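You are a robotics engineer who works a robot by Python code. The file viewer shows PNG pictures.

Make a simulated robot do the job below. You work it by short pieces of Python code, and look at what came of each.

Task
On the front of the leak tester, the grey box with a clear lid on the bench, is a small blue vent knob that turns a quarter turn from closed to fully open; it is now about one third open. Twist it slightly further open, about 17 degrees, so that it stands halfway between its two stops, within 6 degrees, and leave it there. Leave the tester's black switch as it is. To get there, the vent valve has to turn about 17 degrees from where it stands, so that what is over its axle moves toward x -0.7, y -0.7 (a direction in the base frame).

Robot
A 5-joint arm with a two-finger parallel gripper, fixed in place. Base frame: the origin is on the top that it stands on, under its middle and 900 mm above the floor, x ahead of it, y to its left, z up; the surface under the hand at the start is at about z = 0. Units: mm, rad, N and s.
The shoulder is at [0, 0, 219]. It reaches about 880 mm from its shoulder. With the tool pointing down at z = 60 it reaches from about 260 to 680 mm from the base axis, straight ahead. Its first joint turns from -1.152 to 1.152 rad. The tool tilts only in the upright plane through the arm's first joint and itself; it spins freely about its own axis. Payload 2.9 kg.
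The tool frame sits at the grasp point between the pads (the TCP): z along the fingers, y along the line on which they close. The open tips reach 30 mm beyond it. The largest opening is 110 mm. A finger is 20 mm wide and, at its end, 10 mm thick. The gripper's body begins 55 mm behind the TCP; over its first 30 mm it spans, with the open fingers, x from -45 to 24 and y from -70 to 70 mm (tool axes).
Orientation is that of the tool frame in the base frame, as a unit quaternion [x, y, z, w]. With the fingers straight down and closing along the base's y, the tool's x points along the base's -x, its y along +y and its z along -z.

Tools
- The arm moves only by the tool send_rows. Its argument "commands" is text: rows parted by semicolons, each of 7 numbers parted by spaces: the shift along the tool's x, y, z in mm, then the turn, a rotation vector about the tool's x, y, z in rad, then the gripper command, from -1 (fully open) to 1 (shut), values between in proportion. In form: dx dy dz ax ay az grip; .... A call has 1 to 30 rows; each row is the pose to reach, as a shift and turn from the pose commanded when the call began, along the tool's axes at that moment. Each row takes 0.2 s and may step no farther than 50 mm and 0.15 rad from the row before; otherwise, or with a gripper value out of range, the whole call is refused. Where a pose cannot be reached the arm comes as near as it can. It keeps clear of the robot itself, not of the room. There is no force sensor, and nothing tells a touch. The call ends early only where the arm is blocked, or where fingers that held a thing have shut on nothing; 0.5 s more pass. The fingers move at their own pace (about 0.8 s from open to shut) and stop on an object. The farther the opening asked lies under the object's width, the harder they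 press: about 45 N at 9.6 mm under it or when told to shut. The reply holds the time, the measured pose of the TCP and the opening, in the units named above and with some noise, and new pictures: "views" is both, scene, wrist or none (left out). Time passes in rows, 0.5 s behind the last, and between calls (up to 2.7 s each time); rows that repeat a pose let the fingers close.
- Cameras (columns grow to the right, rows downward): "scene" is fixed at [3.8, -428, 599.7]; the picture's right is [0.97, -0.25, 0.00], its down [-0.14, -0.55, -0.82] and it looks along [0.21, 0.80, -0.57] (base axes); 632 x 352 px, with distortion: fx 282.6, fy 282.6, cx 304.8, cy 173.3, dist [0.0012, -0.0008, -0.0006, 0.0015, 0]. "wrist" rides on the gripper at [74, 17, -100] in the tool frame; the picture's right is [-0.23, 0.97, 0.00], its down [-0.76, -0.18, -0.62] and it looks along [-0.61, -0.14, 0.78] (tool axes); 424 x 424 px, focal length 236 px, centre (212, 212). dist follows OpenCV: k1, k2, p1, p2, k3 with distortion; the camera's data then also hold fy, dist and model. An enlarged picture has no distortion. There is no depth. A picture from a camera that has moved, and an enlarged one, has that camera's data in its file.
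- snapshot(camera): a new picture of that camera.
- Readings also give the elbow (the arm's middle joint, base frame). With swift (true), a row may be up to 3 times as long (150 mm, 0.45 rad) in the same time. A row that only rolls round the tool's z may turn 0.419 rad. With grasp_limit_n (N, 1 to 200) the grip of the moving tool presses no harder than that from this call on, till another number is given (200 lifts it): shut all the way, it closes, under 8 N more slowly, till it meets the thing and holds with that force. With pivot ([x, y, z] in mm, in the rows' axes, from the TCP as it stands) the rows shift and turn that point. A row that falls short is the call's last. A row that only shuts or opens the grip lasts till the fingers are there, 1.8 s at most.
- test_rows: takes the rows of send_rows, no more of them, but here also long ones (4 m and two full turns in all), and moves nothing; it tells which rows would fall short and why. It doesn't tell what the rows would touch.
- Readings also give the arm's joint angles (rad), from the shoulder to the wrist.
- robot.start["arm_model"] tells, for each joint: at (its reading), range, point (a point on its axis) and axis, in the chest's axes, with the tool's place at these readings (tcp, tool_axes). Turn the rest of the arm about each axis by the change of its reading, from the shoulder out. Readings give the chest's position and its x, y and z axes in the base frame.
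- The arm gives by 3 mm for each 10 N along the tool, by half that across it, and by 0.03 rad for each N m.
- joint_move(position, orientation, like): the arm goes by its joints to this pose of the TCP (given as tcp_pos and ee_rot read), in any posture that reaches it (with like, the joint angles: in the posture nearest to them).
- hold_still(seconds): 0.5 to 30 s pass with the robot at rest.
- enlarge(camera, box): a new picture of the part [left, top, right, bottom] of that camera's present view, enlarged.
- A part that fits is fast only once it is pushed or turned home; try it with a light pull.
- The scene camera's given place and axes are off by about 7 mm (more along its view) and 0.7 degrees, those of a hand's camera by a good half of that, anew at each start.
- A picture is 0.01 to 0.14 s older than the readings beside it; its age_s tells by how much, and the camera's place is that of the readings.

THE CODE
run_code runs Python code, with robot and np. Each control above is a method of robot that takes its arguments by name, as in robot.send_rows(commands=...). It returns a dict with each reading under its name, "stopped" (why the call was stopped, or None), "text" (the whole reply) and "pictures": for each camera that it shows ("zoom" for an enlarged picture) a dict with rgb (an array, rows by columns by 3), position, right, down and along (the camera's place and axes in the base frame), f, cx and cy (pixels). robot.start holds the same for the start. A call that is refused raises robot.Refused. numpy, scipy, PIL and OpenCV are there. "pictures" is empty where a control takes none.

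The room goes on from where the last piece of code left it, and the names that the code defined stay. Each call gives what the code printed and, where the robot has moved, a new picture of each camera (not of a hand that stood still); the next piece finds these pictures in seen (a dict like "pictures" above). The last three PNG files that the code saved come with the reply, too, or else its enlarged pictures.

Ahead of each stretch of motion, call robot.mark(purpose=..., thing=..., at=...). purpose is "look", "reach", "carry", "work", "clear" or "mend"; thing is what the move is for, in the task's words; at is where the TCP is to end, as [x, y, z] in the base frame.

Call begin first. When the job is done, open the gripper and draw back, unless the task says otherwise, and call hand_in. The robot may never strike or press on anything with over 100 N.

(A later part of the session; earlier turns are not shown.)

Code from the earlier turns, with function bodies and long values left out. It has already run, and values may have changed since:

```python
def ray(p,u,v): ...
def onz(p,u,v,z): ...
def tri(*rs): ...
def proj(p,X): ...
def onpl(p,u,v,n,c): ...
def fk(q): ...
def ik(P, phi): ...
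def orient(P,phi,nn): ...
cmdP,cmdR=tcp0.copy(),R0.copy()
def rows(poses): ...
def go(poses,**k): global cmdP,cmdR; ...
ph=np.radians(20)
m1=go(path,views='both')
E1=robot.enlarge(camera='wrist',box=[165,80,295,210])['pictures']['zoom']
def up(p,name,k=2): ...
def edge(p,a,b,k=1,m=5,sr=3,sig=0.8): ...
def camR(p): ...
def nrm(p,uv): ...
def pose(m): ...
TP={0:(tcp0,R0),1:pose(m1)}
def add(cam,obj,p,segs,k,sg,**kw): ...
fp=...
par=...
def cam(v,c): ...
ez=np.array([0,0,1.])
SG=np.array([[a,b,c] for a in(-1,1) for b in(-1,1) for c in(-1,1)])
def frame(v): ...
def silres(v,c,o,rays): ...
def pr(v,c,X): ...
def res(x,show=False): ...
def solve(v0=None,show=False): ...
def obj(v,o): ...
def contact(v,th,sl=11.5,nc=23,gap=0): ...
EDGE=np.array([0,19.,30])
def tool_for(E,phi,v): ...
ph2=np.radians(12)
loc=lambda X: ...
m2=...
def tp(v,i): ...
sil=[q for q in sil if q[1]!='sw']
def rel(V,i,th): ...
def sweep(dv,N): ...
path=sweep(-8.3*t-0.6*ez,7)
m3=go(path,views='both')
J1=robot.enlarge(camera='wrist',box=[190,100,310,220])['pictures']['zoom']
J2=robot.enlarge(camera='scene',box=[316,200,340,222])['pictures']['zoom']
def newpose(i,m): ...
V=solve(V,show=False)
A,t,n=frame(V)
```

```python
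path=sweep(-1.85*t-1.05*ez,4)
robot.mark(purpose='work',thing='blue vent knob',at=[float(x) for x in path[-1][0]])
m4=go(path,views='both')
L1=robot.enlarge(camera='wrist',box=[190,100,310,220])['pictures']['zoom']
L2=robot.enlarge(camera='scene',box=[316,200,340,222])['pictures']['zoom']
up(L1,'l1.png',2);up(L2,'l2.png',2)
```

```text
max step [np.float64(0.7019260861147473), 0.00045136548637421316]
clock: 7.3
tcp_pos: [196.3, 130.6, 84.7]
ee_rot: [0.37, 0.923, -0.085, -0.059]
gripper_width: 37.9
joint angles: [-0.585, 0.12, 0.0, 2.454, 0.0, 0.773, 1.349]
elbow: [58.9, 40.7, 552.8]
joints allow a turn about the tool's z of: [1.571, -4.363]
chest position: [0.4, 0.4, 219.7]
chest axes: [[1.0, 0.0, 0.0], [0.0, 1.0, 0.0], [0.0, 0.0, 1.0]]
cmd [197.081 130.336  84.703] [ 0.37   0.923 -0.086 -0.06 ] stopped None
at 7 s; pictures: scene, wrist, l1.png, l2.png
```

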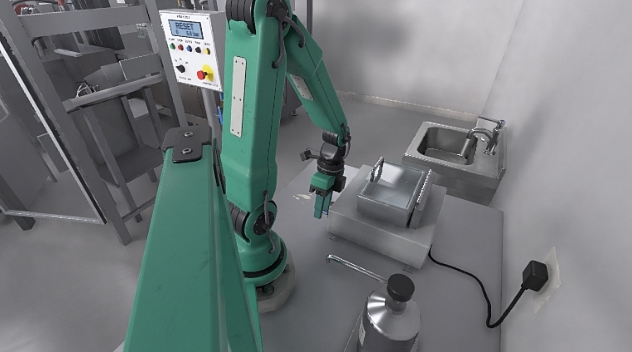

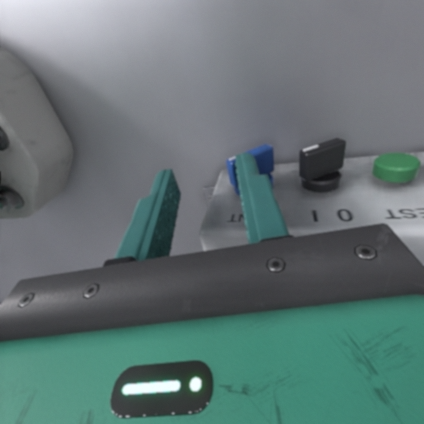

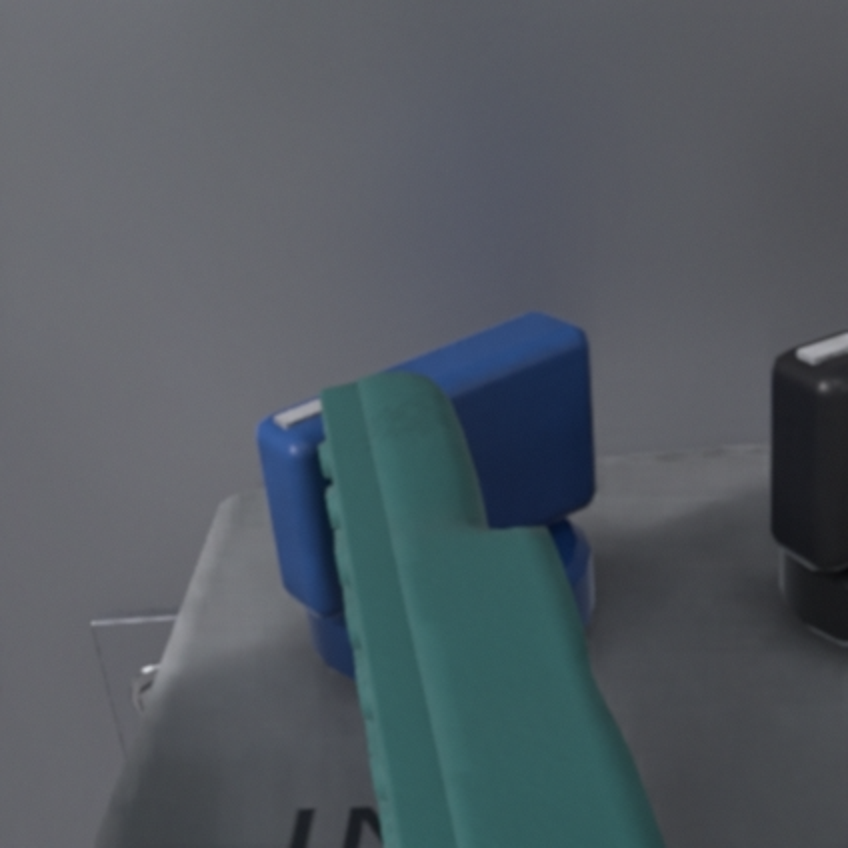

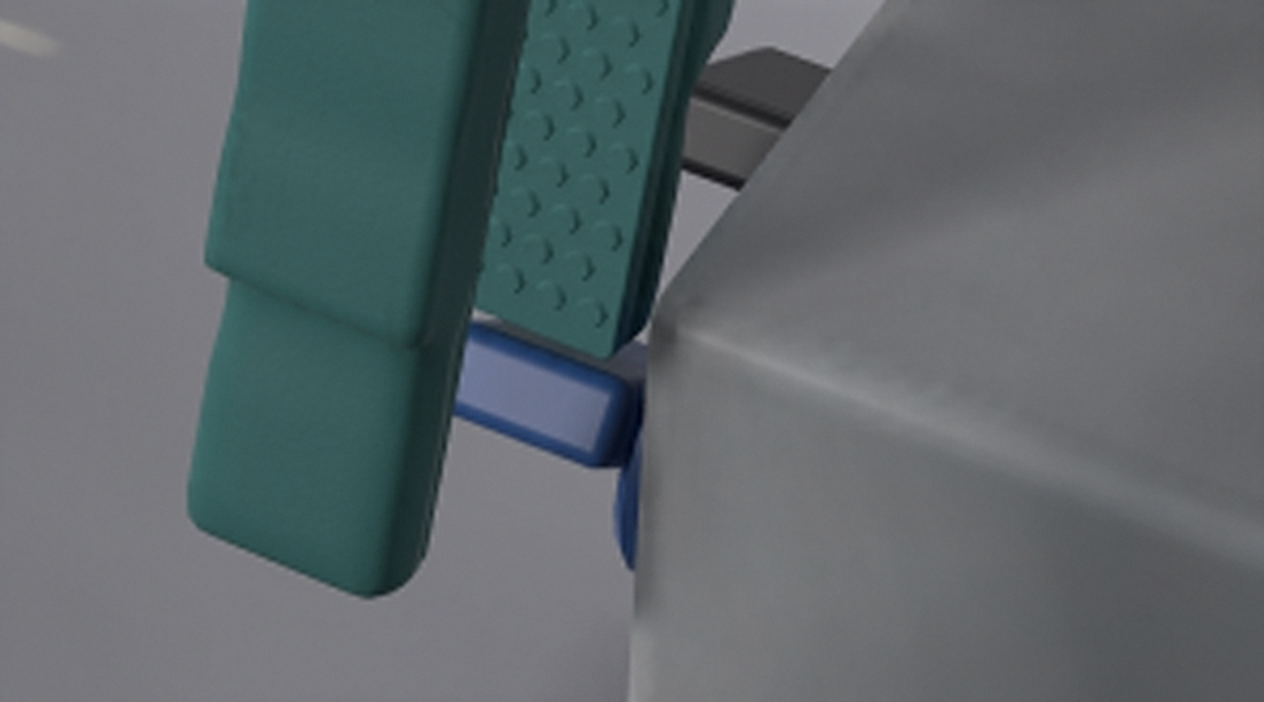

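```python
newpose(4,m4);par['th_k4']=(-.85,.3)
add(4,'k4',L1,[((259,447),(281,575)),((405,362),(525,315)),((546,315),(576,326)),((589,348),(595,485))],2,6e-4,sig=1.2)
add(4,'box',L1,[((216,512),(180,608)),((172,630),(160,660))],2,1.5e-3)
add('s','k4',L2,[((460,417),(585,465))],2,3e-4,sig=1.0,sr=1.8)
fp.append(('s',4,-1,19,nrm(L2,np.array([610,360])/2),3e-4))
fp.append(('s',3,-1,19,nrm(J2,np.array([630,327])/2),3e-4))
V=solve(V,show=False);print(np.degrees([V['th_k0'],V['th_k3'],V['th_k4']]))
for c,o,ry,sg in sil[-7:]:print(c,o,(silres(V,c,o,ry)/sg).round(1))
A,t,n=frame(V);Kc=A+t*V['kt']+ez*V['kz'];rel(V,4,V['th_k4'])
```

```text
cost 54.99001272415835 wx 0.300±0.552; wy 4.216±0.361; wz -0.917±0.648; wa -0.002±0.003; wb -0.002±0.002; wc -0.003±0.002; sx 8.251±3.049; sy 0.797±2.284; sz -5.564±3.007; sa -0.000±0.004; sb -0.012±0.004; sc 0.004±0.002; ax 204.751±0.492; ay 107.270±0.357; yaw 0.783±0.003; W 258.660±0.875; D 255.000±30.000; H 84.695±0.728; rb 3.103±1.046; kt 31.521±0.368; kz 39.767±0.600; n1 28.672±0.316; L 31.942±0.223; T 8.635±0.176; rk 1.602±0.330; th_k0 -0.483±0.005; fx 9.738±0.098; fz 29.693±0.502; fy 1.108±0.123; s1 25.852±0.326; s2 47.068±0.505; s3 -64.288±0.642; s4 23.592±0.408; p1x -0.010±0.207; p1y 0.284±0.235; p1z -0.507±0.291; p2x 0.257±0.237; p2y 0.209±0.240; p2z 0.217±0.308; p1a -0.000±0.001; p1b 0.000±0.001; p1c -0.001±0.001; p2a -0.000±0.001; p2b -0.001±0.001; p2c -0.000±0.001; kzs -0.000±1.000; p3x -0.242±0.244; p3y -0.042±0.243; p3z 0.258±0.313; p3a -0.000±0.001; p3b -0.000±0.001; p3c 0.001±0.001; th_k3 -0.635±0.006; p4x 0.388±0.249; p4y 0.105±0.248; p4z 0.161±0.310; p4a -0.000±0.001; p4b -0.000±0.001; p4c -0.000±0.001; th_k4 -0.911±0.008
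[-27.662 -36.411 -52.19 ]
4 k4 [-0.1 -0.2 -0.3 -0.2 -0.2]
4 k4 [0.2 0.3 0.4 0.3 0.2]
4 k4 [-0.6 -0.4 -0.2 -0.4 -0.4]
4 k4 [ 0.1  0.2  0.2  0.1 -0. ]
4 box [0.1 0.1 0.2 0.2 0. ]
4 box [0.  0.1 0.2 0.1 0.1]
s k4 [0.3 0.2 0.2 0.1 0. ]
[-6.728 13.837 11.966] s 12.650980688110437 gap 1.0124498417055765
[-6.925 23.825 12.421] s 13.085673985946176 gap 1.2506623841446176
[-7.122 33.813 12.876] s 13.520367283781926 gap 1.488874926583641
at 7 s; pictures: none, as the robot has not moved
```

```python
cm=[([240.033,159.688,136.271],ph),([204.224,137.565,86.361],ph2),([198.393,131.645,85.754],ph2),([197.081,130.336,84.703],ph2)]
for i,((P,p),m) in enumerate(zip(cm,(m1,m2,m3,m4))):
    q=np.r_[-np.arctan2(P[1],P[0]),ik(P,p)];qm=np.array(m['joint angles'])[[0,1,3,5]]
    d=tp(V,i+1)[0]-P
    print(q.round(4),((qm-q)*1000).round(1),'err t,n,z',np.array([d@t,d@n,d[2]]))
sn=robot.snapshot(camera='wrist');print(sn['text'])
M1=robot.enlarge(camera='wrist',box=[215,95,365,245])['pictures']['zoom'];up(M1,'m1.png',3)
print(M1['position'],L1['position'],M1['age_s'],L1['age_s'],J1['age_s'])
```

```text
[-0.587  0.204  2.158  1.129] [ 1.   0.4  3.  -3.1] err t,n,z [-0.271  0.326 -1.26 ]
[-0.593  0.144  2.418  0.789] [ 0.8  1.1  2.6 -6.7] err t,n,z [ 0.388 -0.171 -1.105]
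[-0.586  0.127  2.445  0.78 ] [-0.2 -4.8  0.4 -4.6] err t,n,z [1.428 0.12  0.818]
[-0.584  0.126  2.451  0.774] [-0.7 -5.8  2.9 -1.2] err t,n,z [0.018 0.292 0.564]
taken
[172.7 204.5 185.5] [172.7 204.5 185.5] 0.048 0.048 0.053
at 7 s; pictures: m1.png
```

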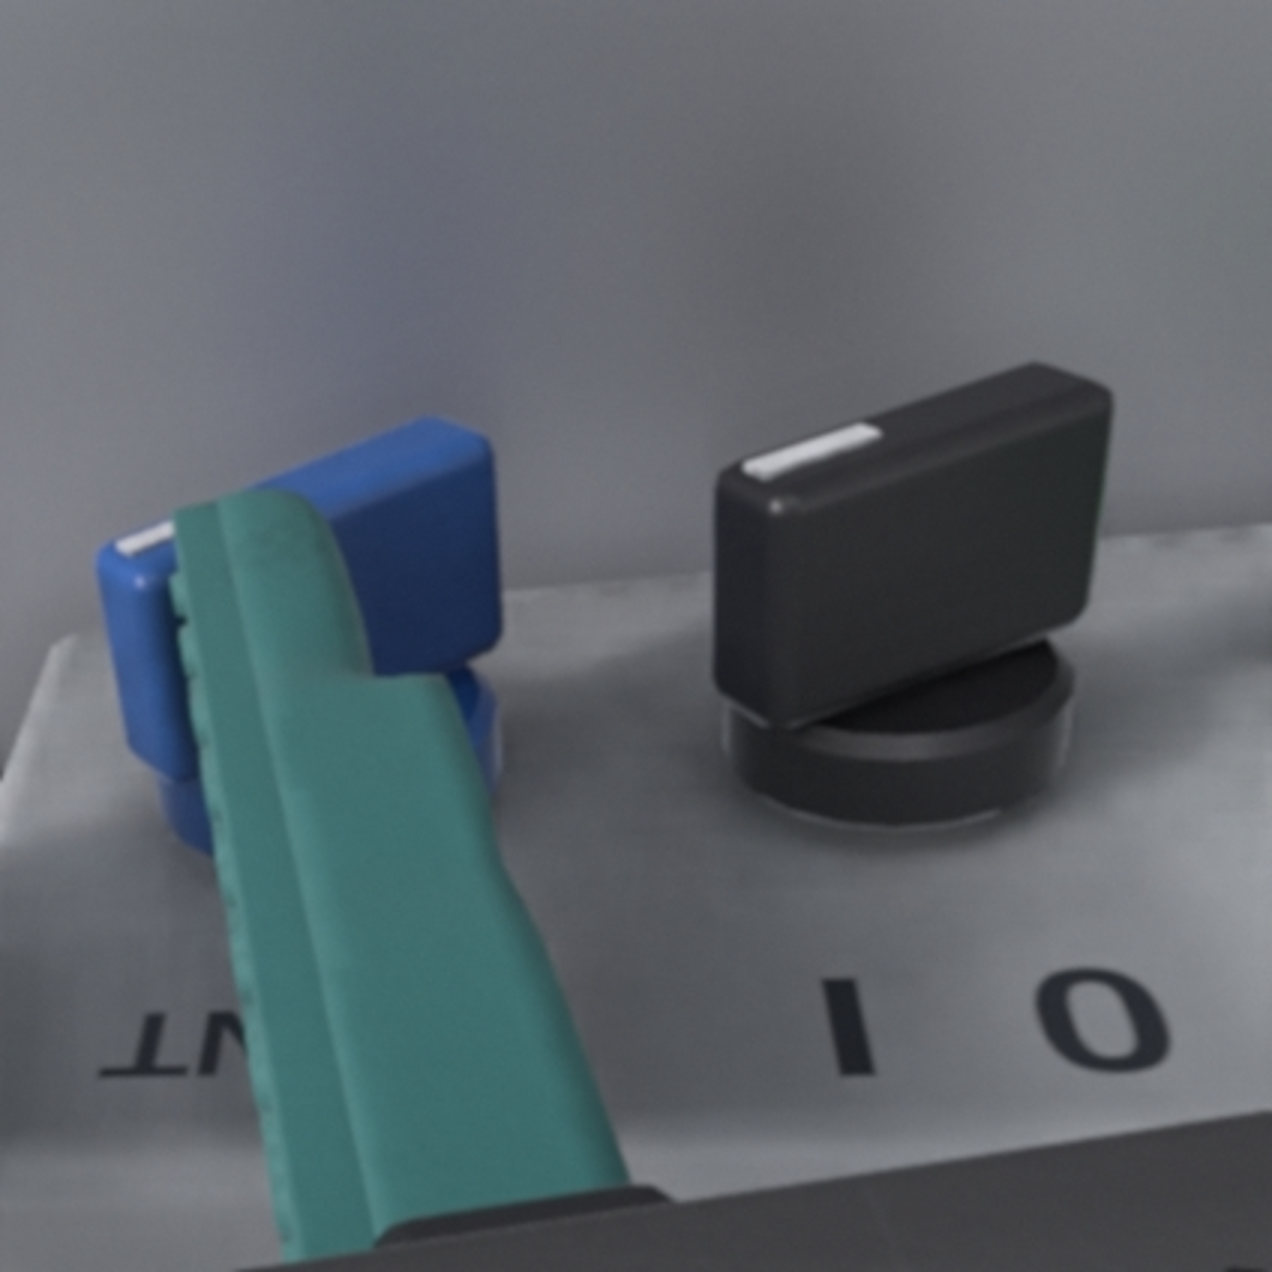

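```python
def obj(v,o):
    A,t,n=frame(v)
    if o=='box': c=A+t*v['W']/2-n*v['D']/2+ez*v['H']/2;M=np.c_[t,n,ez];h=np.array([v['W'],v['D'],v['H']])/2;r=v['rb']
    else:
        sw=o.startswith('sw')
        th=v['th_'+o];c=A+t*v['st' if sw else 'kt']+ez*(v['kz']+sw*v['kzs'])+n*(v['n1']-10)
        M=np.c_[np.sin(th)*t+np.cos(th)*ez,np.cos(th)*t-np.sin(th)*ez,n];h=np.array([v['L']/2,v['T']/2,10]);r=v['rk']
    return c+(SG*(h-r))@M.T,r
par.update(st=(74,10),th_sw=(-.7,.3))
add(4,'sw',M1,[((716,495),(714,675)),((880,415),(1025,365)),((1046,364),(1100,383)),((1111,415),(1090,595))],3,6e-4,sig=1.0,sr=2)
add('s','sw',L2,[((780,50),(826,67)),((686,166),(735,186)),((712,63),(758,49))],2,3e-4,sig=1.0,sr=2)
add(1,'sw',E1,[((510,285),(526,390)),((745,230),(752,350))],2,8e-4,sig=1.2)
V=solve(V,show=False);print(np.degrees([V['th_k0'],V['th_k3'],V['th_k4'],V['th_sw']]))
for c,o,ry,sg in sil[-9:]:print(c,o,(silres(V,c,o,ry)/sg).round(1))
A,t,n=frame(V);Kc=A+t*V['kt']+ez*V['kz'];rel(V,4,V['th_k4'])
print(np.array([loc(q) for q in obj(V,'sw')[0]]))
```

```text
cost 413.4669420693955 wx -0.027±0.547; wy 4.294±0.349; wz -0.333±0.674; wa -0.003±0.003; wb -0.003±0.002; wc -0.004±0.002; sx 2.688±2.870; sy 0.413±2.374; sz -10.197±3.258; sa 0.006±0.004; sb -0.005±0.004; sc 0.006±0.002; ax 205.159±0.603; ay 107.832±0.365; yaw 0.778±0.003; W 257.727±1.052; D 255.000±30.000; H 84.453±0.788; rb 2.052±1.379; kt 30.747±0.450; kz 40.085±0.636; n1 29.250±0.393; L 32.318±0.296; T 9.795±0.259; rk 3.507±0.506; th_k0 -0.501±0.005; fx 9.661±0.098; fz 29.623±0.519; fy 0.991±0.123; s1 25.845±0.321; s2 47.041±0.493; s3 -63.777±0.665; s4 23.312±0.412; p1x -0.158±0.222; p1y 0.405±0.255; p1z -0.449±0.297; p2x 0.365±0.254; p2y 0.303±0.252; p2z 0.376±0.337; p1a -0.001±0.001; p1b 0.001±0.001; p1c -0.001±0.001;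 p2a -0.001±0.001; p2b -0.001±0.001; p2c 0.000±0.001; kzs 0.779±0.295; p3x -0.093±0.261; p3y 0.026±0.254; p3z 0.404±0.345; p3a -0.001±0.001; p3b -0.000±0.001; p3c 0.001±0.001; th_k3 -0.661±0.007; p4x 0.992±0.313; p4y -0.066±0.292; p4z -0.757±0.402; p4a 0.009±0.005; p4b -0.000±0.001; p4c -0.003±0.002; th_k4 -0.900±0.010; st 73.462±0.546; th_sw -0.794±0.008
[-28.681 -37.857 -51.554 -45.506]
4 sw [ 2.1  1.2  0.7  0.  -0.5]
4 sw [ 8.3  5.2  1.9 -1.3 -4.3]
4 sw [-0.5 -1.3 -2.2 -3.2 -4.3]
4 sw [1.  1.5 1.7 1.8 2.4]
s sw [5.7 5.7 5.6 5.7 5.7]
s sw [9.6 9.5 9.3 9.2 8.9]
s sw [-6.6 -4.3 -2.1  0.1  2.2]
1 sw [-12.  -12.  -12.1 -12.1 -12.3]
1 sw [-3.1 -2.9 -2.8 -2.7 -2.6]
[-6.77  13.34  10.704] s 11.957678777938352 gap -0.7231555816903557
[-7.045 23.326 11.161] s 12.457395705225611 gap -0.5373507938811546
[-7.321 33.312 11.617] s 12.957112632512883 gap -0.35154600607196773
[[50.766 12.757 -9.08 ]
 [50.766 25.743 -9.08 ]
 [52.715 12.757 -7.096]
 [52.715 25.743 -7.096]
 [32.717 12.757  8.654]
 [32.717 25.743  8.654]
 [34.665 12.757 10.637]
 [34.665 25.743 10.637]]
at 7 s; pictures: none, as the robot has not moved
```

```python
def obj(v,o):
    A,t,n=frame(v)
    if o=='box': c=A+t*v['W']/2-n*v['D']/2+ez*v['H']/2;M=np.c_[t,n,ez];h=np.array([v['W'],v['D'],v['H']])/2;r=v['rb']
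    else:
        sw=o.startswith('sw');x='s' if sw else ''
        th=v['th_'+o];c=A+t*v['st' if sw else 'kt']+ez*(v['kz']+sw*v['kzs'])+n*(v['n1'+x]-10)
        M=np.c_[np.sin(th)*t+np.cos(th)*ez,np.cos(th)*t-np.sin(th)*ez,n];h=np.array([v['L'+x]/2,v['T'+x]/2,10]);r=v['rk']
    return c+(SG*(h-r))@M.T,r
par.update(Ls=(34,5),Ts=(9,3),n1s=(30,5),kzs=(0,10))
V=solve(V,show=False);V=solve(V);print(np.degrees([V['th_k0'],V['th_k3'],V['th_k4'],V['th_sw']]))
for c,o,ry,sg in sil[-9:]:print(c,o,(silres(V,c,o,ry)/sg).round(1))
A,t,n=frame(V);Kc=A+t*V['kt']+ez*V['kz'];rel(V,4,V['th_k4'])
print(np.array([loc(q) for q in obj(V,'sw')[0]]))
```

```text
cost 59.44222535917588 wx 0.079±0.495; wy 4.145±0.357; wz -0.680±0.618; wa -0.002±0.002; wb -0.002±0.002; wc -0.003±0.002; sx 7.576±2.836; sy 1.077±2.192; sz -5.573±2.942; sa -0.000±0.004; sb -0.011±0.004; sc 0.004±0.002; ax 204.790±0.498; ay 107.233±0.353; yaw 0.784±0.003; W 258.580±0.878; D 255.000±30.000; H 84.510±0.725; rb 2.964±1.065; kt 31.486±0.369; kz 39.788±0.600; n1 28.817±0.316; L 32.081±0.193; T 8.793±0.151; rk 1.955±0.279; th_k0 -0.484±0.005; fx 9.739±0.096; fz 29.692±0.502; fy 1.061±0.115; s1 25.777±0.319; s2 46.933±0.491; s3 -64.124±0.628; s4 23.539±0.400; p1x -0.025±0.206; p1y 0.283±0.234; p1z -0.527±0.287; p2x 0.269±0.236; p2y 0.202±0.239; p2z 0.214±0.308; p1a -0.000±0.001; p1b 0.000±0.001; p1c -0.001±0.001; p2a -0.000±0.001; p2b -0.001±0.001; p2c -0.000±0.001; kzs 0.108±0.156; p3x -0.221±0.244; p3y -0.036±0.242; p3z 0.271±0.313; p3a -0.001±0.001; p3b -0.000±0.001; p3c 0.001±0.001; th_k3 -0.638±0.006; p4x 0.404±0.248; p4y 0.074±0.244; p4z 0.079±0.289; p4a -0.000±0.001; p4b -0.000±0.001; p4c -0.000±0.001; th_k4 -0.908±0.008; st 74.609±0.436; th_sw -1.048±0.010; Ls 27.302±0.192; Ts 8.787±0.219; n1s 29.095±0.330
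cost 59.44222535917588 wx 0.079±0.495; wy 4.145±0.357; wz -0.680±0.618; wa -0.002±0.002; wb -0.002±0.002; wc -0.003±0.002; sx 7.576±2.836; sy 1.077±2.192; sz -5.573±2.942; sa -0.000±0.004; sb -0.011±0.004; sc 0.004±0.002; ax 204.790±0.498; ay 107.233±0.353; yaw 0.784±0.003; W 258.580±0.878; D 255.000±30.000; H 84.510±0.725; rb 2.964±1.065; kt 31.486±0.369; kz 39.788±0.600; n1 28.817±0.316; L 32.081±0.193; T 8.793±0.151; rk 1.955±0.279; th_k0 -0.484±0.005; fx 9.739±0.096; fz 29.692±0.502; fy 1.061±0.115; s1 25.777±0.319; s2 46.933±0.491; s3 -64.124±0.628; s4 23.539±0.400; p1x -0.025±0.206; p1y 0.283±0.234; p1z -0.527±0.287; p2x 0.269±0.236; p2y 0.202±0.239; p2z 0.214±0.308; p1a -0.000±0.001; p1b 0.000±0.001; p1c -0.001±0.001; p2a -0.000±0.001; p2b -0.001±0.001; p2c -0.000±0.001; kzs 0.108±0.156; p3x -0.221±0.244; p3y -0.036±0.242; p3z 0.271±0.313; p3a -0.001±0.001; p3b -0.000±0.001; p3c 0.001±0.001; th_k3 -0.638±0.006; p4x 0.404±0.248; p4y 0.074±0.244; p4z 0.079±0.289; p4a -0.000±0.001; p4b -0.000±0.001; p4c -0.000±0.001; th_k4 -0.908±0.008; st 74.609±0.436; th_sw -1.048±0.010; Ls 27.302±0.192; Ts 8.787±0.219; n1s 29.095±0.330
[-27.735 -36.533 -52.019 -60.046]
4 sw [ 0.6 -0.1 -0.3 -0.7 -0.9]
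4 sw [-0.3 -0.1 -0.1 -0.1  0.1]
4 sw [-0.2  0.   0.1  0.2  0.1]
4 sw [-0.4 -0.1 -0.1 -0.2  0.1]
s sw [-0.1 -0.1 -0.1 -0.1 -0.1]
s sw [0.2 0.3 0.5 0.6 0.5]
s sw [0.2 0.3 0.3 0.4 0.4]
1 sw [0.3 0.3 0.3 0.3 0.2]
1 sw [0.1 0.1 0.1 0.1 0.2]
[-6.744 13.848 11.875] s 12.624086744757879 gap 0.813622942826953
[-6.939 23.835 12.33 ] s 13.05703517810241 gap 1.052245674882979
[-7.133 33.823 12.784] s 13.489983611446924 gap 1.290868406939019
[[52.04  11.049 -7.846]
 [52.04  27.14  -7.846]
 [54.475 11.049 -3.619]
 [54.475 27.14  -3.619]
 [31.771 11.049  3.834]
 [31.771 27.14   3.834]
 [34.207 11.049  8.061]
 [34.207 27.14   8.061]]
at 7 s; pictures: none, as the robot has not moved
```

```python
E0=cmdP+cmdR@EDGE;print(loc(E0))
ncur=loc(E0)[1]
Ee=contact(V,V['th_k4'],sl=-11.5,nc=ncur)+3.3*ez
B1=E0+8*t+7*ez;B2=Ee+12*ez
path=[];N=8
for i in range(1,N+1):
    u=i/N;u=np.sin(u*np.pi/2)*.6+.4*u
    E=(1-u)**3*E0+3*u*(1-u)**2*B1+3*u*u*(1-u)*B2+u**3*Ee
    P,R=tool_for(E,ph2,V);path.append((P,R,38));print(loc(E),loc(P+R@np.array([-10,30,25])))
robot.mark(purpose='mend',thing='blue vent knob',at=[float(x) for x in path[-1][0]])
m5=go(path,views='both')
N1=robot.enlarge(camera='wrist',box=[170,105,290,225])['pictures']['zoom']
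N2=robot.enlarge(camera='scene',box=[316,200,340,222])['pictures']['zoom']
up(N1,'n1.png',2);up(N2,'n2.png',2)
```

```text
[-8.153 23.604 11.72 ]
[-3.889 23.604 14.095] [ 8.105 13.741 16.298]
[ 0.469 23.604 14.393] [12.465 13.744 16.601]
[ 4.407 23.604 13.059] [16.405 13.747 15.272]
[ 7.561 23.604 10.63 ] [19.559 13.749 12.846]
[ 9.765 23.604  7.645] [21.765 13.751  9.864]
[11.06  23.604  4.588] [23.06  13.752  6.809]
[11.638 23.604  1.845] [23.638 13.752  4.066]
[11.77  23.604 -0.312] [23.77  13.752  1.91 ]
max step [np.float64(4.886975166341907), 0.0007497970455687456]
clock: 9.3
tcp_pos: [211.7, 145.6, 73.8]
ee_rot: [0.371, 0.923, -0.086, -0.058]
gripper_width: 37.9
joint angles: [-0.6, 0.204, 0.0, 2.398, 0.0, 0.747, 1.365]
elbow: [81.4, 54.8, 546.9]
joints allow a turn about the tool's z of: [1.571, -4.363]
chest position: [0.4, 0.4, 219.7]
chest axes: [[1.0, 0.0, 0.0], [0.0, 1.0, 0.0], [0.0, 0.0, 1.0]]
cmd [211.14  144.484  72.684] [ 0.369  0.923 -0.087 -0.058] stopped None
at 9 s; pictures: scene, wrist, n1.png, n2.png
```

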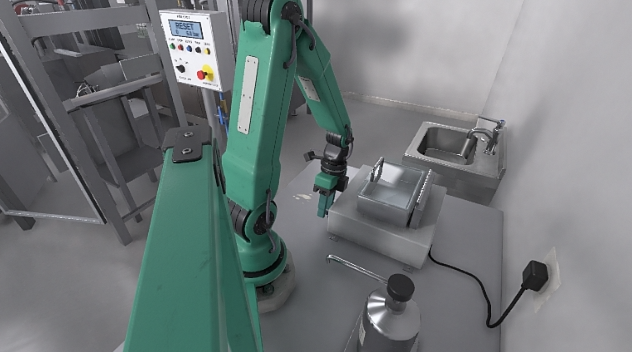

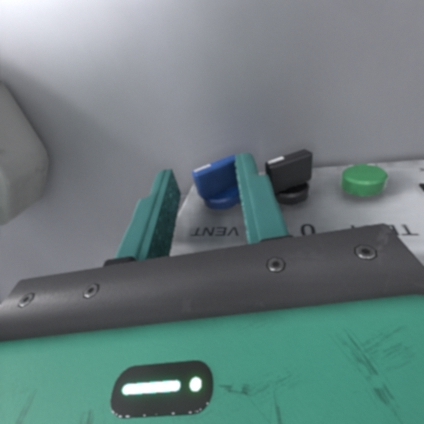

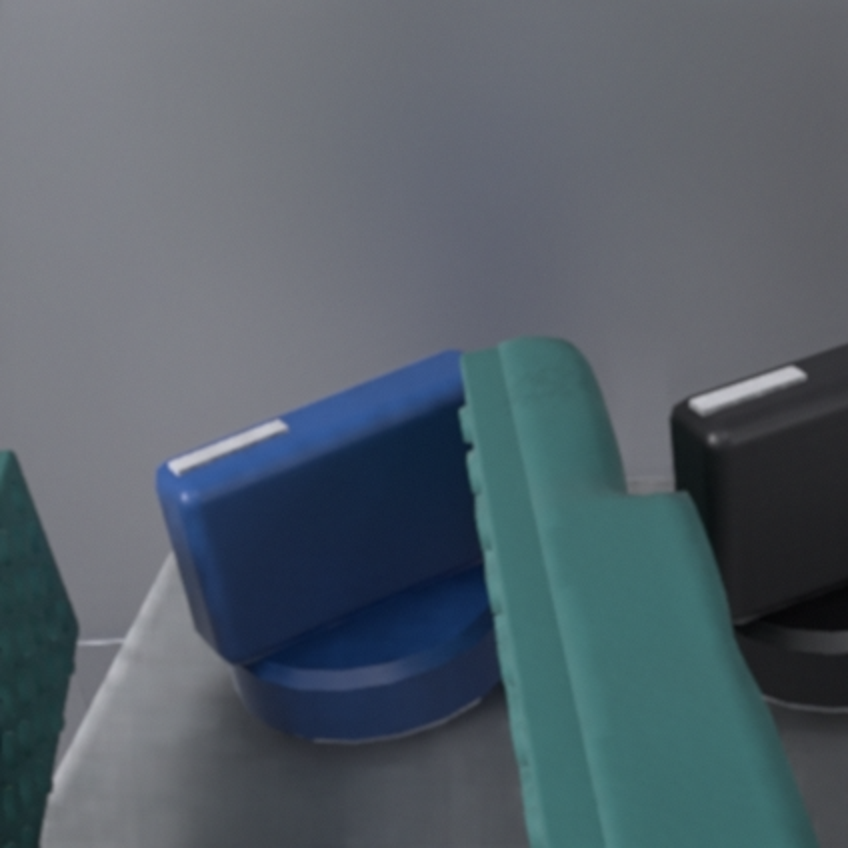

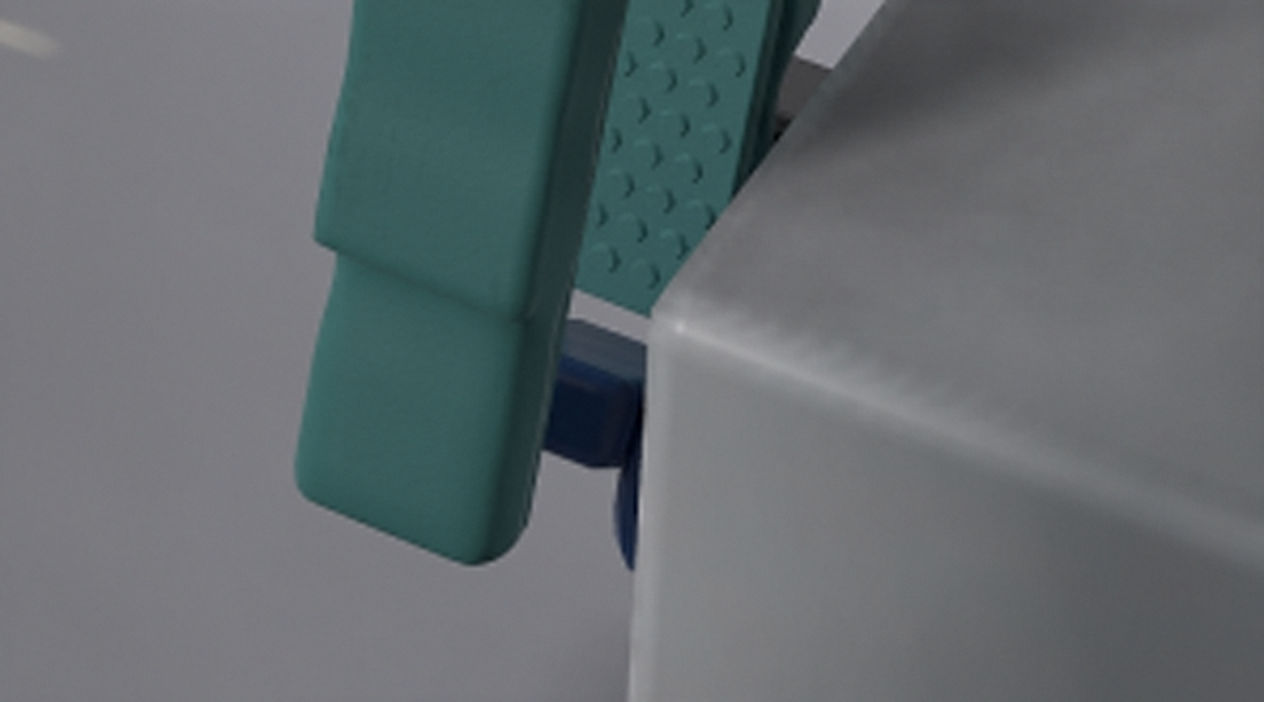

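```python
newpose(5,m5);par['th_k5']=(-.9,.3)
add(5,'k5',N1,[((158,498),(194,620)),((300,409),(440,354))],2,6e-4,sig=1.2)
add(5,'sw',N1,[((671,425),(675,485)),((815,357),(845,346))],2,6e-4,sig=1.2,m=3)
add(5,'box',N1,[((166,560),(128,635)),((112,668),(58,772))],2,1.5e-3)
add('s','k5',N2,[((548,451),(586,465)),((588,322),(642,343))],2,3e-4,sig=1.0,sr=1.8)
V=solve(V);print(np.degrees([V['th_k0'],V['th_k3'],V['th_k4'],V['th_k5'],V['th_sw']]))
for c,o,ry,sg in sil[-8:]:print(c,o,(silres(V,c,o,ry)/sg).round(1))
A,t,n=frame(V);Kc=A+t*V['kt']+ez*V['kz'];rel(V,4,V['th_k4']);rel(V,5,V['th_k5'])
def jerr(i,m):
    q=np.r_[-np.arctan2(cmdP[1],cmdP[0]),ik(cmdP,ph2)];qm=np.array(m['joint angles'])[[0,1,3,5]];d=tp(V,i)[0]-cmdP
    print(q.round(4),((qm-q)*1000).round(1),'err t,n,z',np.array([d@t,d@n,d[2]]))
jerr(5,m5)
# finger edge as the scene camera sees it
P,R=tp(V,5);a,b=pr(V,'s',[P+R@np.array([x,19+V['fy'],V['fz']]) for x in(-10,10)]);e=(b-a)/np.linalg.norm(b-a)
q=nrm(N2,edge(N2,(582,291),(646,316),2))[:,:2]-a;print('edge off mm',(e[0]*q[:,1]-e[1]*q[:,0])*800)
```

```text
cost 63.43955810587522 wx -0.080±0.474; wy 4.089±0.351; wz -0.540±0.616; wa -0.001±0.002; wb -0.002±0.002; wc -0.003±0.002; sx 7.548±2.784; sy 1.593±2.170; sz -6.110±2.900; sa -0.000±0.004; sb -0.011±0.004; sc 0.005±0.002; ax 204.923±0.511; ay 107.406±0.342; yaw 0.783±0.003; W 258.147±0.908; D 255.000±30.000; H 84.466±0.729; rb 2.563±1.134; kt 31.354±0.388; kz 40.013±0.594; n1 28.886±0.332; L 32.044±0.189; T 8.794±0.147; rk 1.980±0.273; th_k0 -0.484±0.005; fx 9.726±0.096; fz 29.680±0.504; fy 1.028±0.112; s1 25.718±0.316; s2 46.827±0.483; s3 -64.045±0.630; s4 23.507±0.397; p1x -0.028±0.198; p1y 0.363±0.236; p1z -0.418±0.268; p2x 0.294±0.217; p2y 0.313±0.235; p2z 0.351±0.306; p1a 0.000±0.001; p1b 0.000±0.001; p1c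 -0.001±0.001; p2a -0.000±0.001; p2b -0.001±0.001; p2c -0.000±0.001; kzs 0.098±0.153; p3x -0.186±0.224; p3y 0.082±0.237; p3z 0.404±0.311; p3a -0.001±0.001; p3b -0.000±0.001; p3c 0.001±0.001; th_k3 -0.638±0.006; p4x 0.438±0.228; p4y 0.220±0.236; p4z 0.280±0.276; p4a -0.000±0.001; p4b 0.000±0.001; p4c 0.000±0.001; th_k4 -0.910±0.008; st 74.433±0.455; th_sw -1.049±0.010; Ls 27.269±0.189; Ts 8.771±0.217; n1s 29.135±0.347; p5x -0.041±0.217; p5y -0.648±0.255; p5z -0.724±0.332; p5a 0.000±0.001; p5b -0.000±0.001; p5c -0.001±0.001; th_k5 -0.914±0.008
[-27.741 -36.535 -52.118 -52.387 -60.114]
5 k5 [ 0.1  0.2  0.   0.1 -0.1]
5 k5 [-0.  -0.   0.1  0.1 -0.1]
5 sw [-0.1 -0.4 -0.4]
5 sw [-0.2 -0.1 -0.2]
5 box [0.2 0.2 0.2 0.1 0.2]
5 box [0.2 0.4 0.3 0.3 0.5]
s k5 [-0.3 -0.3 -0.3 -0.3 -0.3]
s k5 [0.3 0.3 0.3 0.4 0.4]
[-6.734 13.901 11.87 ] s 12.603960808401197 gap 0.8369838009357711
[-6.928 23.889 12.325] s 13.036410489136202 gap 1.07686876390631
[-7.122 33.876 12.78 ] s 13.468860169871196 gap 1.3167537268768648
[13.017 13.337 -0.905] s -10.863806579513067 gap 2.8301585774371905
[12.828 23.326 -0.48 ] s -10.454338479939132 gap 3.052391414698561
[12.639 33.315 -0.054] s -10.044870380365182 gap 3.274624251959918
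[-0.6    0.206  2.396  0.749] [ 0.1 -2.2  1.8 -1.6] err t,n,z [ 0.016 -0.223 -0.068]
edge off mm [-0.053 -0.041 -0.046 -0.034 -0.021]
at 9 s; pictures: none, as the robot has not moved
```

```python
path=sweep(-1.5*t-3.55*ez,6)
robot.mark(purpose='mend',thing='blue vent knob',at=[float(x) for x in path[-1][0]])
m6=go(path,views='both')
O1=robot.enlarge(camera='wrist',box=[170,105,290,225])['pictures']['zoom']
O2=robot.enlarge(camera='scene',box=[316,200,340,222])['pictures']['zoom']
up(O1,'o1.png',2);up(O2,'o2.png',2)
```

```text
max step [np.float64(0.8555322640055457), 0.00026819261071423374]
clock: 10.6
tcp_pos: [211.1, 144.3, 70.6]
ee_rot: [0.371, 0.923, -0.085, -0.057]
gripper_width: 38.3
joint angles: [-0.6, 0.209, 0.0, 2.403, 0.0, 0.735, 1.365]
elbow: [82.5, 52.1, 546.9]
joints allow a turn about the tool's z of: [1.571, -4.363]
chest position: [0.4, 0.4, 219.7]
chest axes: [[1.0, 0.0, 0.0], [0.0, 1.0, 0.0], [0.0, 0.0, 1.0]]
cmd [210.077 143.423  69.134] [ 0.37   0.923 -0.087 -0.058] stopped None
at 11 s; pictures: scene, wrist, o1.png, o2.png
```

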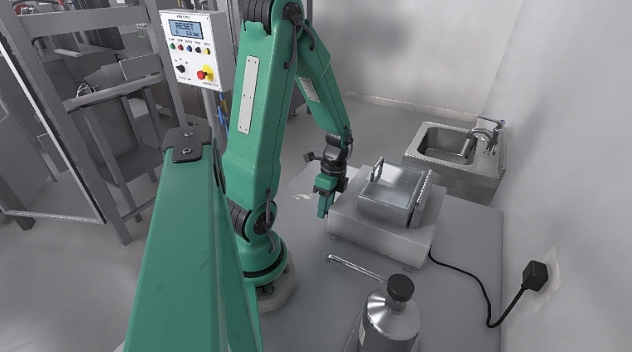

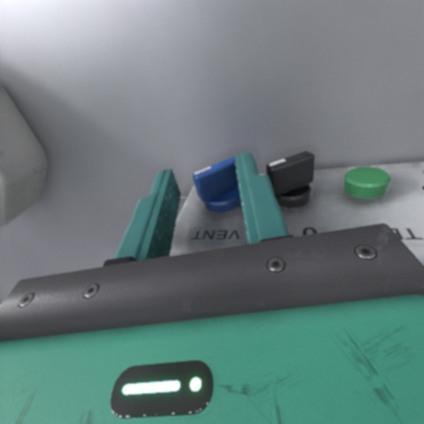

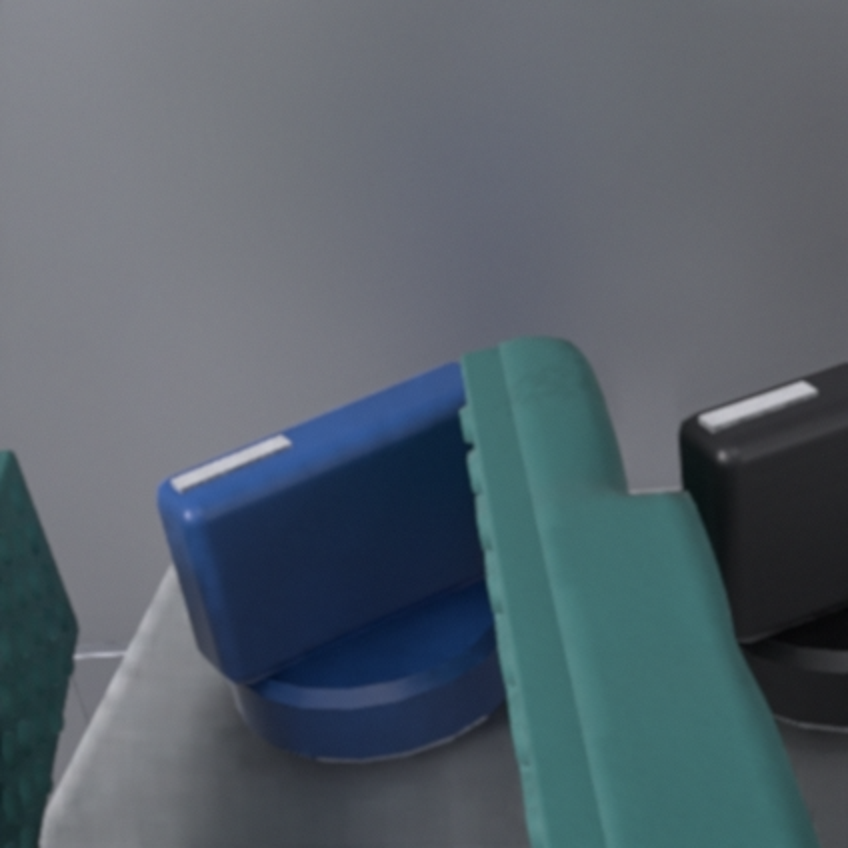

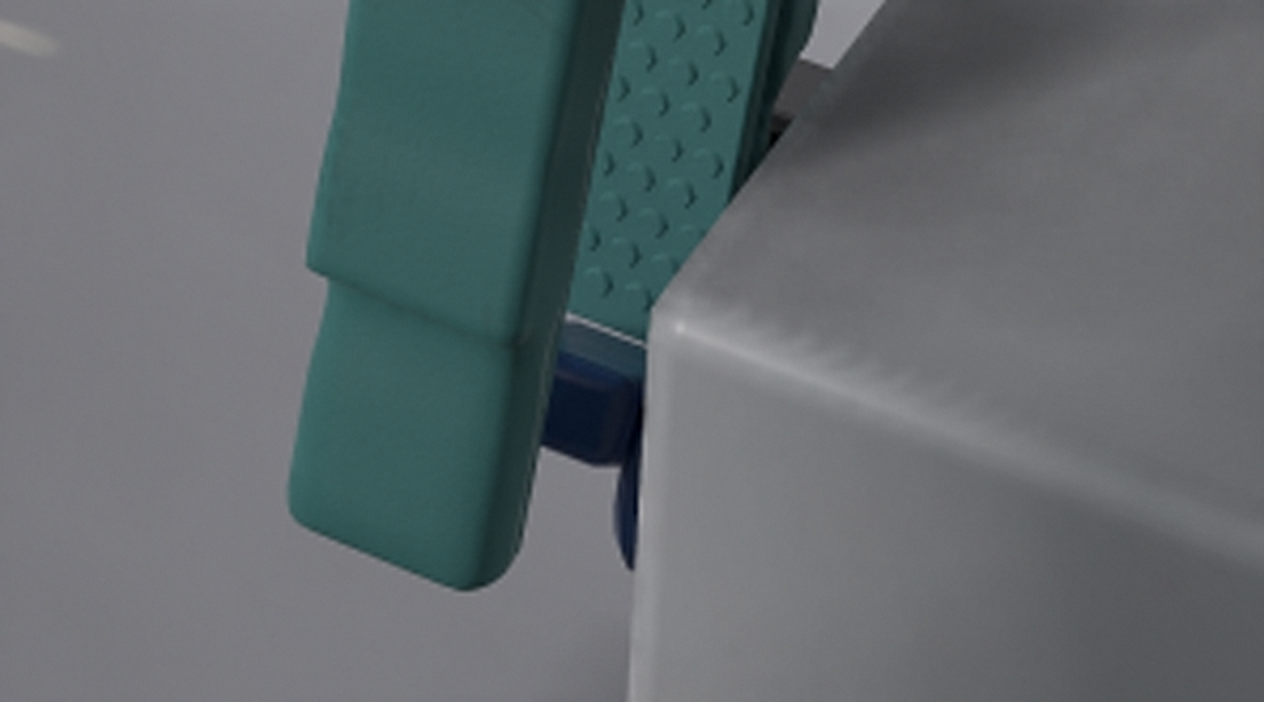

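```python
newpose(6,m6);par['th_k6']=(-.9,.3)
add(6,'k6',O1,[((160,515),(196,640)),((305,423),(444,365))],2,6e-4,sig=1.2)
add(6,'sw',O1,[((680,440),(684,485)),((822,373),(845,364))],2,6e-4,sig=1.2,m=3)
add(6,'box',O1,[((168,574),(130,645)),((112,682),(56,790))],2,1.5e-3)
add('s','k6',O2,[((548,448),(586,462)),((592,326),(642,346))],2,3e-4,sig=0.7,sr=1.2)
V=solve(V);print(np.degrees([V['th_k0'],V['th_k5'],V['th_k6'],V['th_sw']]))
for c,o,ry,sg in sil[-8:]:print(c,o,(silres(V,c,o,ry)/sg).round(1))
A,t,n=frame(V);Kc=A+t*V['kt']+ez*V['kz'];rel(V,6,V['th_k6']);jerr(6,m6)
```

```text
cost 64.5366480243172 wx -0.129±0.456; wy 4.086±0.346; wz -0.471±0.614; wa -0.001±0.002; wb -0.002±0.002; wc -0.003±0.002; sx 7.480±2.755; sy 1.841±2.148; sz -6.464±2.867; sa 0.000±0.004; sb -0.011±0.004; sc 0.005±0.002; ax 205.022±0.516; ay 107.460±0.329; yaw 0.783±0.003; W 257.930±0.918; D 255.000±30.000; H 84.454±0.731; rb 2.341±1.169; kt 31.284±0.398; kz 40.120±0.585; n1 28.917±0.340; L 32.014±0.186; T 8.785±0.143; rk 1.974±0.269; th_k0 -0.484±0.004; fx 9.719±0.095; fz 29.671±0.505; fy 1.015±0.110; s1 25.705±0.312; s2 46.803±0.476; s3 -63.995±0.630; s4 23.488±0.395; p1x -0.011±0.191; p1y 0.380±0.229; p1z -0.382±0.258; p2x 0.329±0.202; p2y 0.341±0.223; p2z 0.417±0.300; p1a 0.000±0.001; p1b 0.000±0.001; p1c -0.001±0.001; p2a -0.000±0.001; p2b -0.001±0.001; p2c -0.000±0.001; kzs 0.102±0.152; p3x -0.146±0.209; p3y 0.113±0.224; p3z 0.467±0.305; p3a -0.001±0.001; p3b -0.000±0.001; p3c 0.001±0.001; th_k3 -0.638±0.005; p4x 0.477±0.213; p4y 0.262±0.220; p4z 0.371±0.258; p4a -0.000±0.001; p4b 0.000±0.001; p4c 0.000±0.001; th_k4 -0.911±0.007; st 74.341±0.464; th_sw -1.050±0.010; Ls 27.244±0.186; Ts 8.756±0.215; n1s 29.156±0.356; p5x -0.008±0.201; p5y -0.611±0.234; p5z -0.623±0.300; p5a 0.000±0.001; p5b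 -0.000±0.001; p5c -0.000±0.001; th_k5 -0.915±0.008; p6x -0.175±0.203; p6y -0.158±0.231; p6z -0.304±0.289; p6a 0.000±0.001; p6b -0.000±0.001; p6c -0.000±0.001; th_k6 -0.891±0.007
[-27.747 -52.42  -51.065 -60.137]
6 k6 [ 0.1 -0.   0.  -0.3 -0. ]
6 k6 [ 0.1 -0.1 -0.1  0.1 -0.1]
6 sw [-0.  -0.2 -0.1]
6 sw [-0.1 -0.2 -0.2]
6 box [0.1 0.  0.1 0.  0. ]
6 box [0.1 0.3 0.3 0.4 0.4]
s k6 [-0.1 -0.2 -0.1 -0.1 -0.1]
s k6 [0.1 0.1 0.1 0.1 0.1]
[12.252 13.611 -3.423] s -11.681030268033087 gap 0.6447441182429037
[12.062 23.6   -3.004] s -11.270148630288972 gap 0.8517122848554122
[11.873 33.59  -2.584] s -10.859266992544873 gap 1.058680451467933
[-0.599  0.214  2.403  0.735] [-1.  -4.8  0.2  0.5] err t,n,z [0.729 0.04  1.024]
at 11 s; pictures: none, as the robot has not moved
```

```python
path=sweep(-0.35*t-0.9*ez,4)
robot.mark(purpose='mend',thing='blue vent knob',at=[float(x) for x in path[-1][0]])
m7=go(path,views='both')
Q1=robot.enlarge(camera='wrist',box=[170,105,290,225])['pictures']['zoom']
Q2=robot.enlarge(camera='scene',box=[316,200,340,222])['pictures']['zoom']
up(Q1,'q1.png',2);up(Q2,'q2.png',2)
```

```text
max step [np.float64(0.3183206682918284), 0.00011274092579787576]
clock: 11.6
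tcp_pos: [211.4, 143.8, 69.1]
ee_rot: [0.372, 0.922, -0.085, -0.057]
gripper_width: 38.1
joint angles: [-0.599, 0.211, 0.0, 2.405, 0.0, 0.73, 1.365]
elbow: [83.7, 57.5, 545.0]
joints allow a turn about the tool's z of: [1.571, -4.363]
chest position: [0.4, 0.4, 219.7]
chest axes: [[1.0, 0.0, 0.0], [0.0, 1.0, 0.0], [0.0, 0.0, 1.0]]
cmd [209.828 143.176  68.233] [ 0.37   0.923 -0.087 -0.058] stopped None
at 12 s; pictures: scene, wrist, q1.png, q2.png
```

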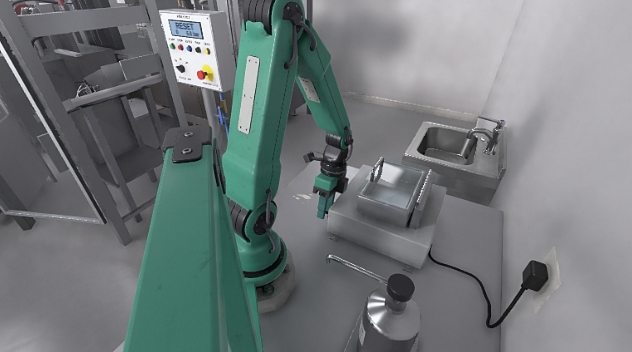

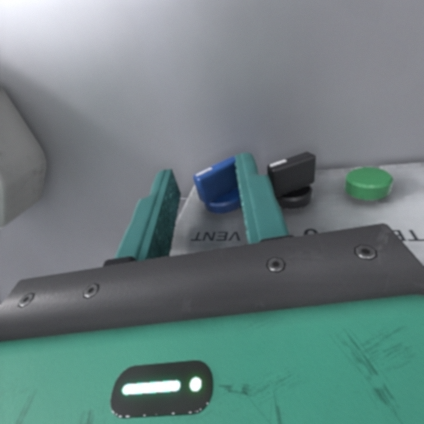

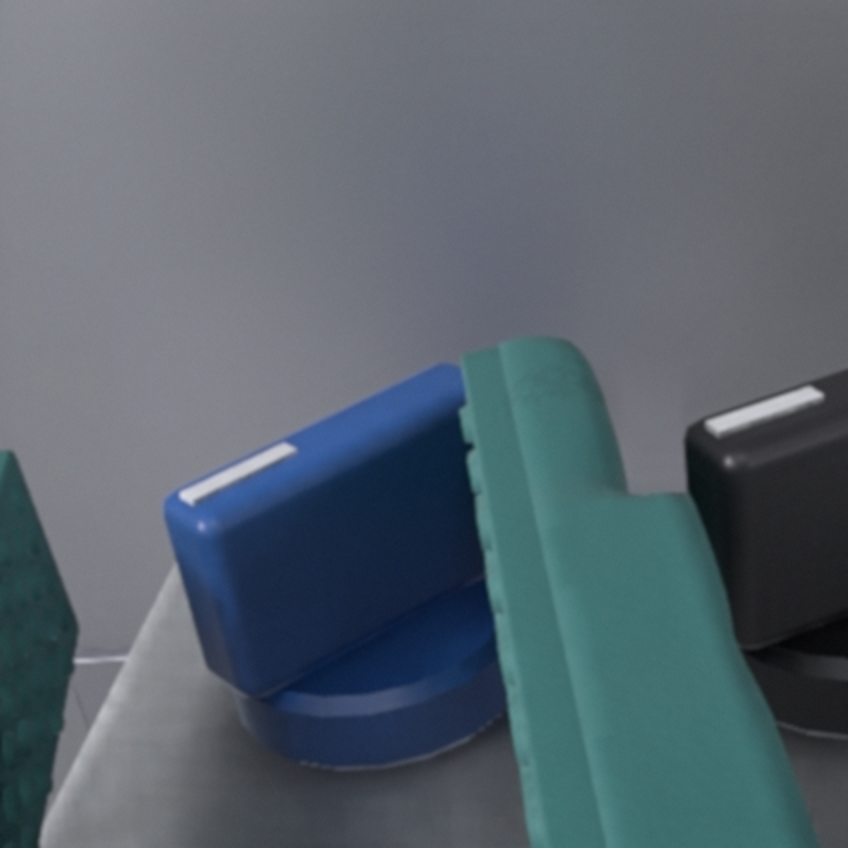

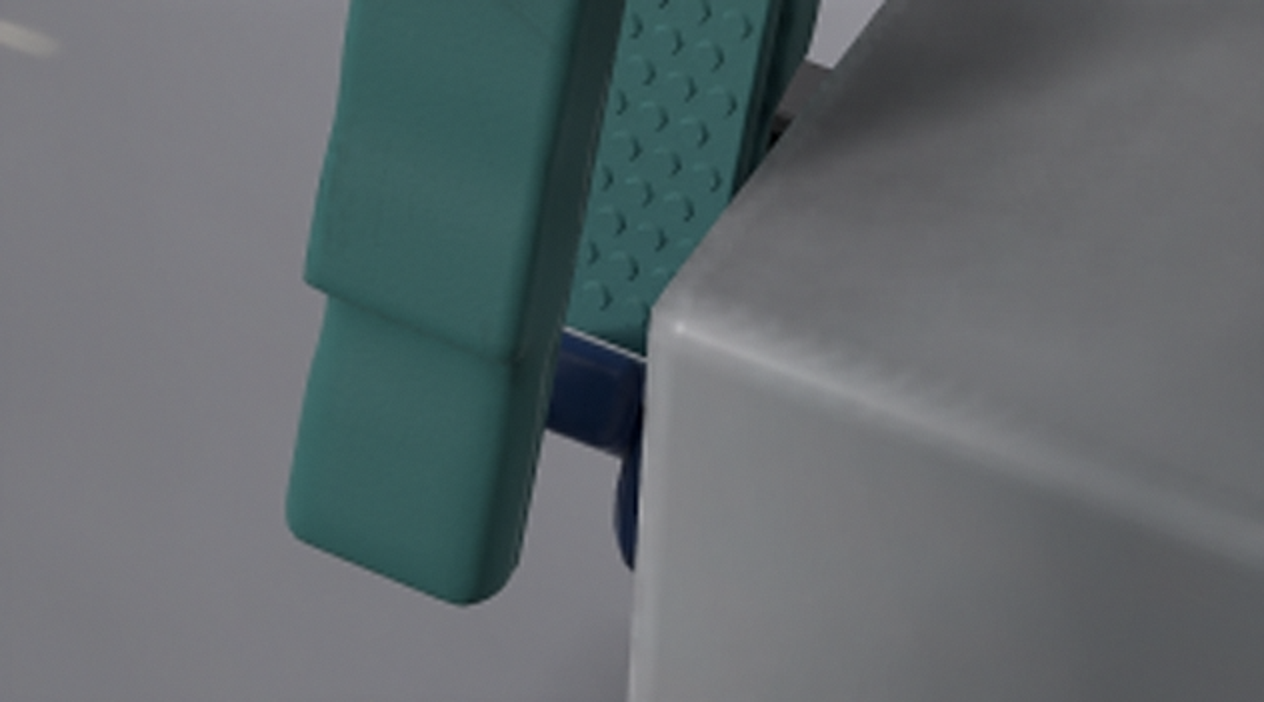

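```python
newpose(7,m7);par['th_k7']=(-.8,.3)
add(7,'k7',Q1,[((166,528),(204,655))],2,6e-4,sig=1.2)
add(7,'k7',Q1,[((312,426),(432,367))],2,6e-4,sig=1.2)
add(7,'sw',Q1,[((686,445),(689,485)),((828,377),(846,370))],2,6e-4,sig=1.2,m=3)
add(7,'box',Q1,[((171,575),(133,648)),((113,686),(58,795))],2,1.5e-3)
add('s','k7',Q2,[((552,430),(612,454))],2,3e-4,sig=0.8,sr=1.8)
V=solve(V);print(np.degrees([V['th_k0'],V['th_k6'],V['th_k7'],V['th_sw']]))
for c,o,ry,sg in sil[-7:]:print(c,o,(silres(V,c,o,ry)/sg).round(1))
A,t,n=frame(V);Kc=A+t*V['kt']+ez*V['kz'];rel(V,7,V['th_k7']);jerr(7,m7)
```

```text
cost 67.20863602956078 wx -0.108±0.446; wy 4.094±0.343; wz -0.415±0.616; wa -0.002±0.002; wb -0.002±0.002; wc -0.003±0.002; sx 7.214±2.734; sy 2.064±2.134; sz -6.997±2.857; sa 0.001±0.004; sb -0.010±0.004; sc 0.005±0.002; ax 205.183±0.532; ay 107.511±0.318; yaw 0.783±0.003; W 257.725±0.941; D 255.000±30.000; H 84.426±0.738; rb 2.060±1.226; kt 31.195±0.414; kz 40.191±0.580; n1 28.953±0.353; L 31.978±0.179; T 8.769±0.137; rk 1.959±0.256; th_k0 -0.485±0.004; fx 9.714±0.095; fz 29.656±0.508; fy 1.009±0.109; s1 25.707±0.310; s2 46.806±0.472; s3 -63.958±0.632; s4 23.493±0.392; p1x 0.026±0.188; p1y 0.398±0.224; p1z -0.381±0.254; p2x 0.399±0.194; p2y 0.360±0.214; p2z 0.454±0.294; p1a -0.000±0.001; p1b 0.000±0.001; p1c -0.001±0.001; p2a -0.000±0.001; p2b -0.001±0.001; p2c 0.000±0.001; kzs 0.121±0.151; p3x -0.073±0.201; p3y 0.133±0.215; p3z 0.500±0.299; p3a -0.001±0.001; p3b -0.000±0.001; p3c 0.001±0.001; th_k3 -0.638±0.005; p4x 0.552±0.205; p4y 0.285±0.208; p4z 0.421±0.245; p4a -0.000±0.001; p4b 0.000±0.001; p4c 0.000±0.001; th_k4 -0.912±0.007; st 74.238±0.479; th_sw -1.050±0.010; Ls 27.224±0.182; Ts 8.737±0.210; n1s 29.186±0.368; p5x 0.068±0.192; p5y -0.602±0.220; p5z -0.583±0.281; p5a 0.000±0.001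; p5b -0.000±0.001; p5c -0.000±0.001; th_k5 -0.916±0.007; p6x -0.097±0.193; p6y -0.149±0.216; p6z -0.263±0.270; p6a 0.000±0.001; p6b -0.000±0.001; p6c -0.000±0.001; th_k6 -0.892±0.007; p7x -0.532±0.194; p7y -0.108±0.216; p7z -0.140±0.268; p7a 0.000±0.001; p7b -0.000±0.001; p7c -0.001±0.001; th_k7 -0.770±0.009
[-27.773 -51.13  -44.118 -60.153]
7 k7 [-0.1 -0.2 -0.2 -0.2 -0.2]
7 k7 [ 0.3  0.2  0.1 -0.1 -0.4]
7 sw [ 0.  -0.  -0.1]
7 sw [-0.4 -0.3 -0.4]
7 box [0.2 0.2 0.3 0.3 0.3]
7 box [0.4 0.4 0.4 0.4 0.6]
s k7 [-0.  -0.1 -0.  -0.1 -0. ]
[11.744 13.575 -4.571] s -11.457011587238448 gap 0.8643724823219996
[11.565 23.564 -4.154] s -11.03285693301181 gap 1.0262699011535945
[11.386 33.554 -3.737] s -10.60870227878516 gap 1.1881673199851752
[-0.599  0.216  2.404  0.731] [-0.2 -4.8  0.6 -0.9] err t,n,z [ 0.636 -0.057  0.826]
at 12 s; pictures: none, as the robot has not moved
```

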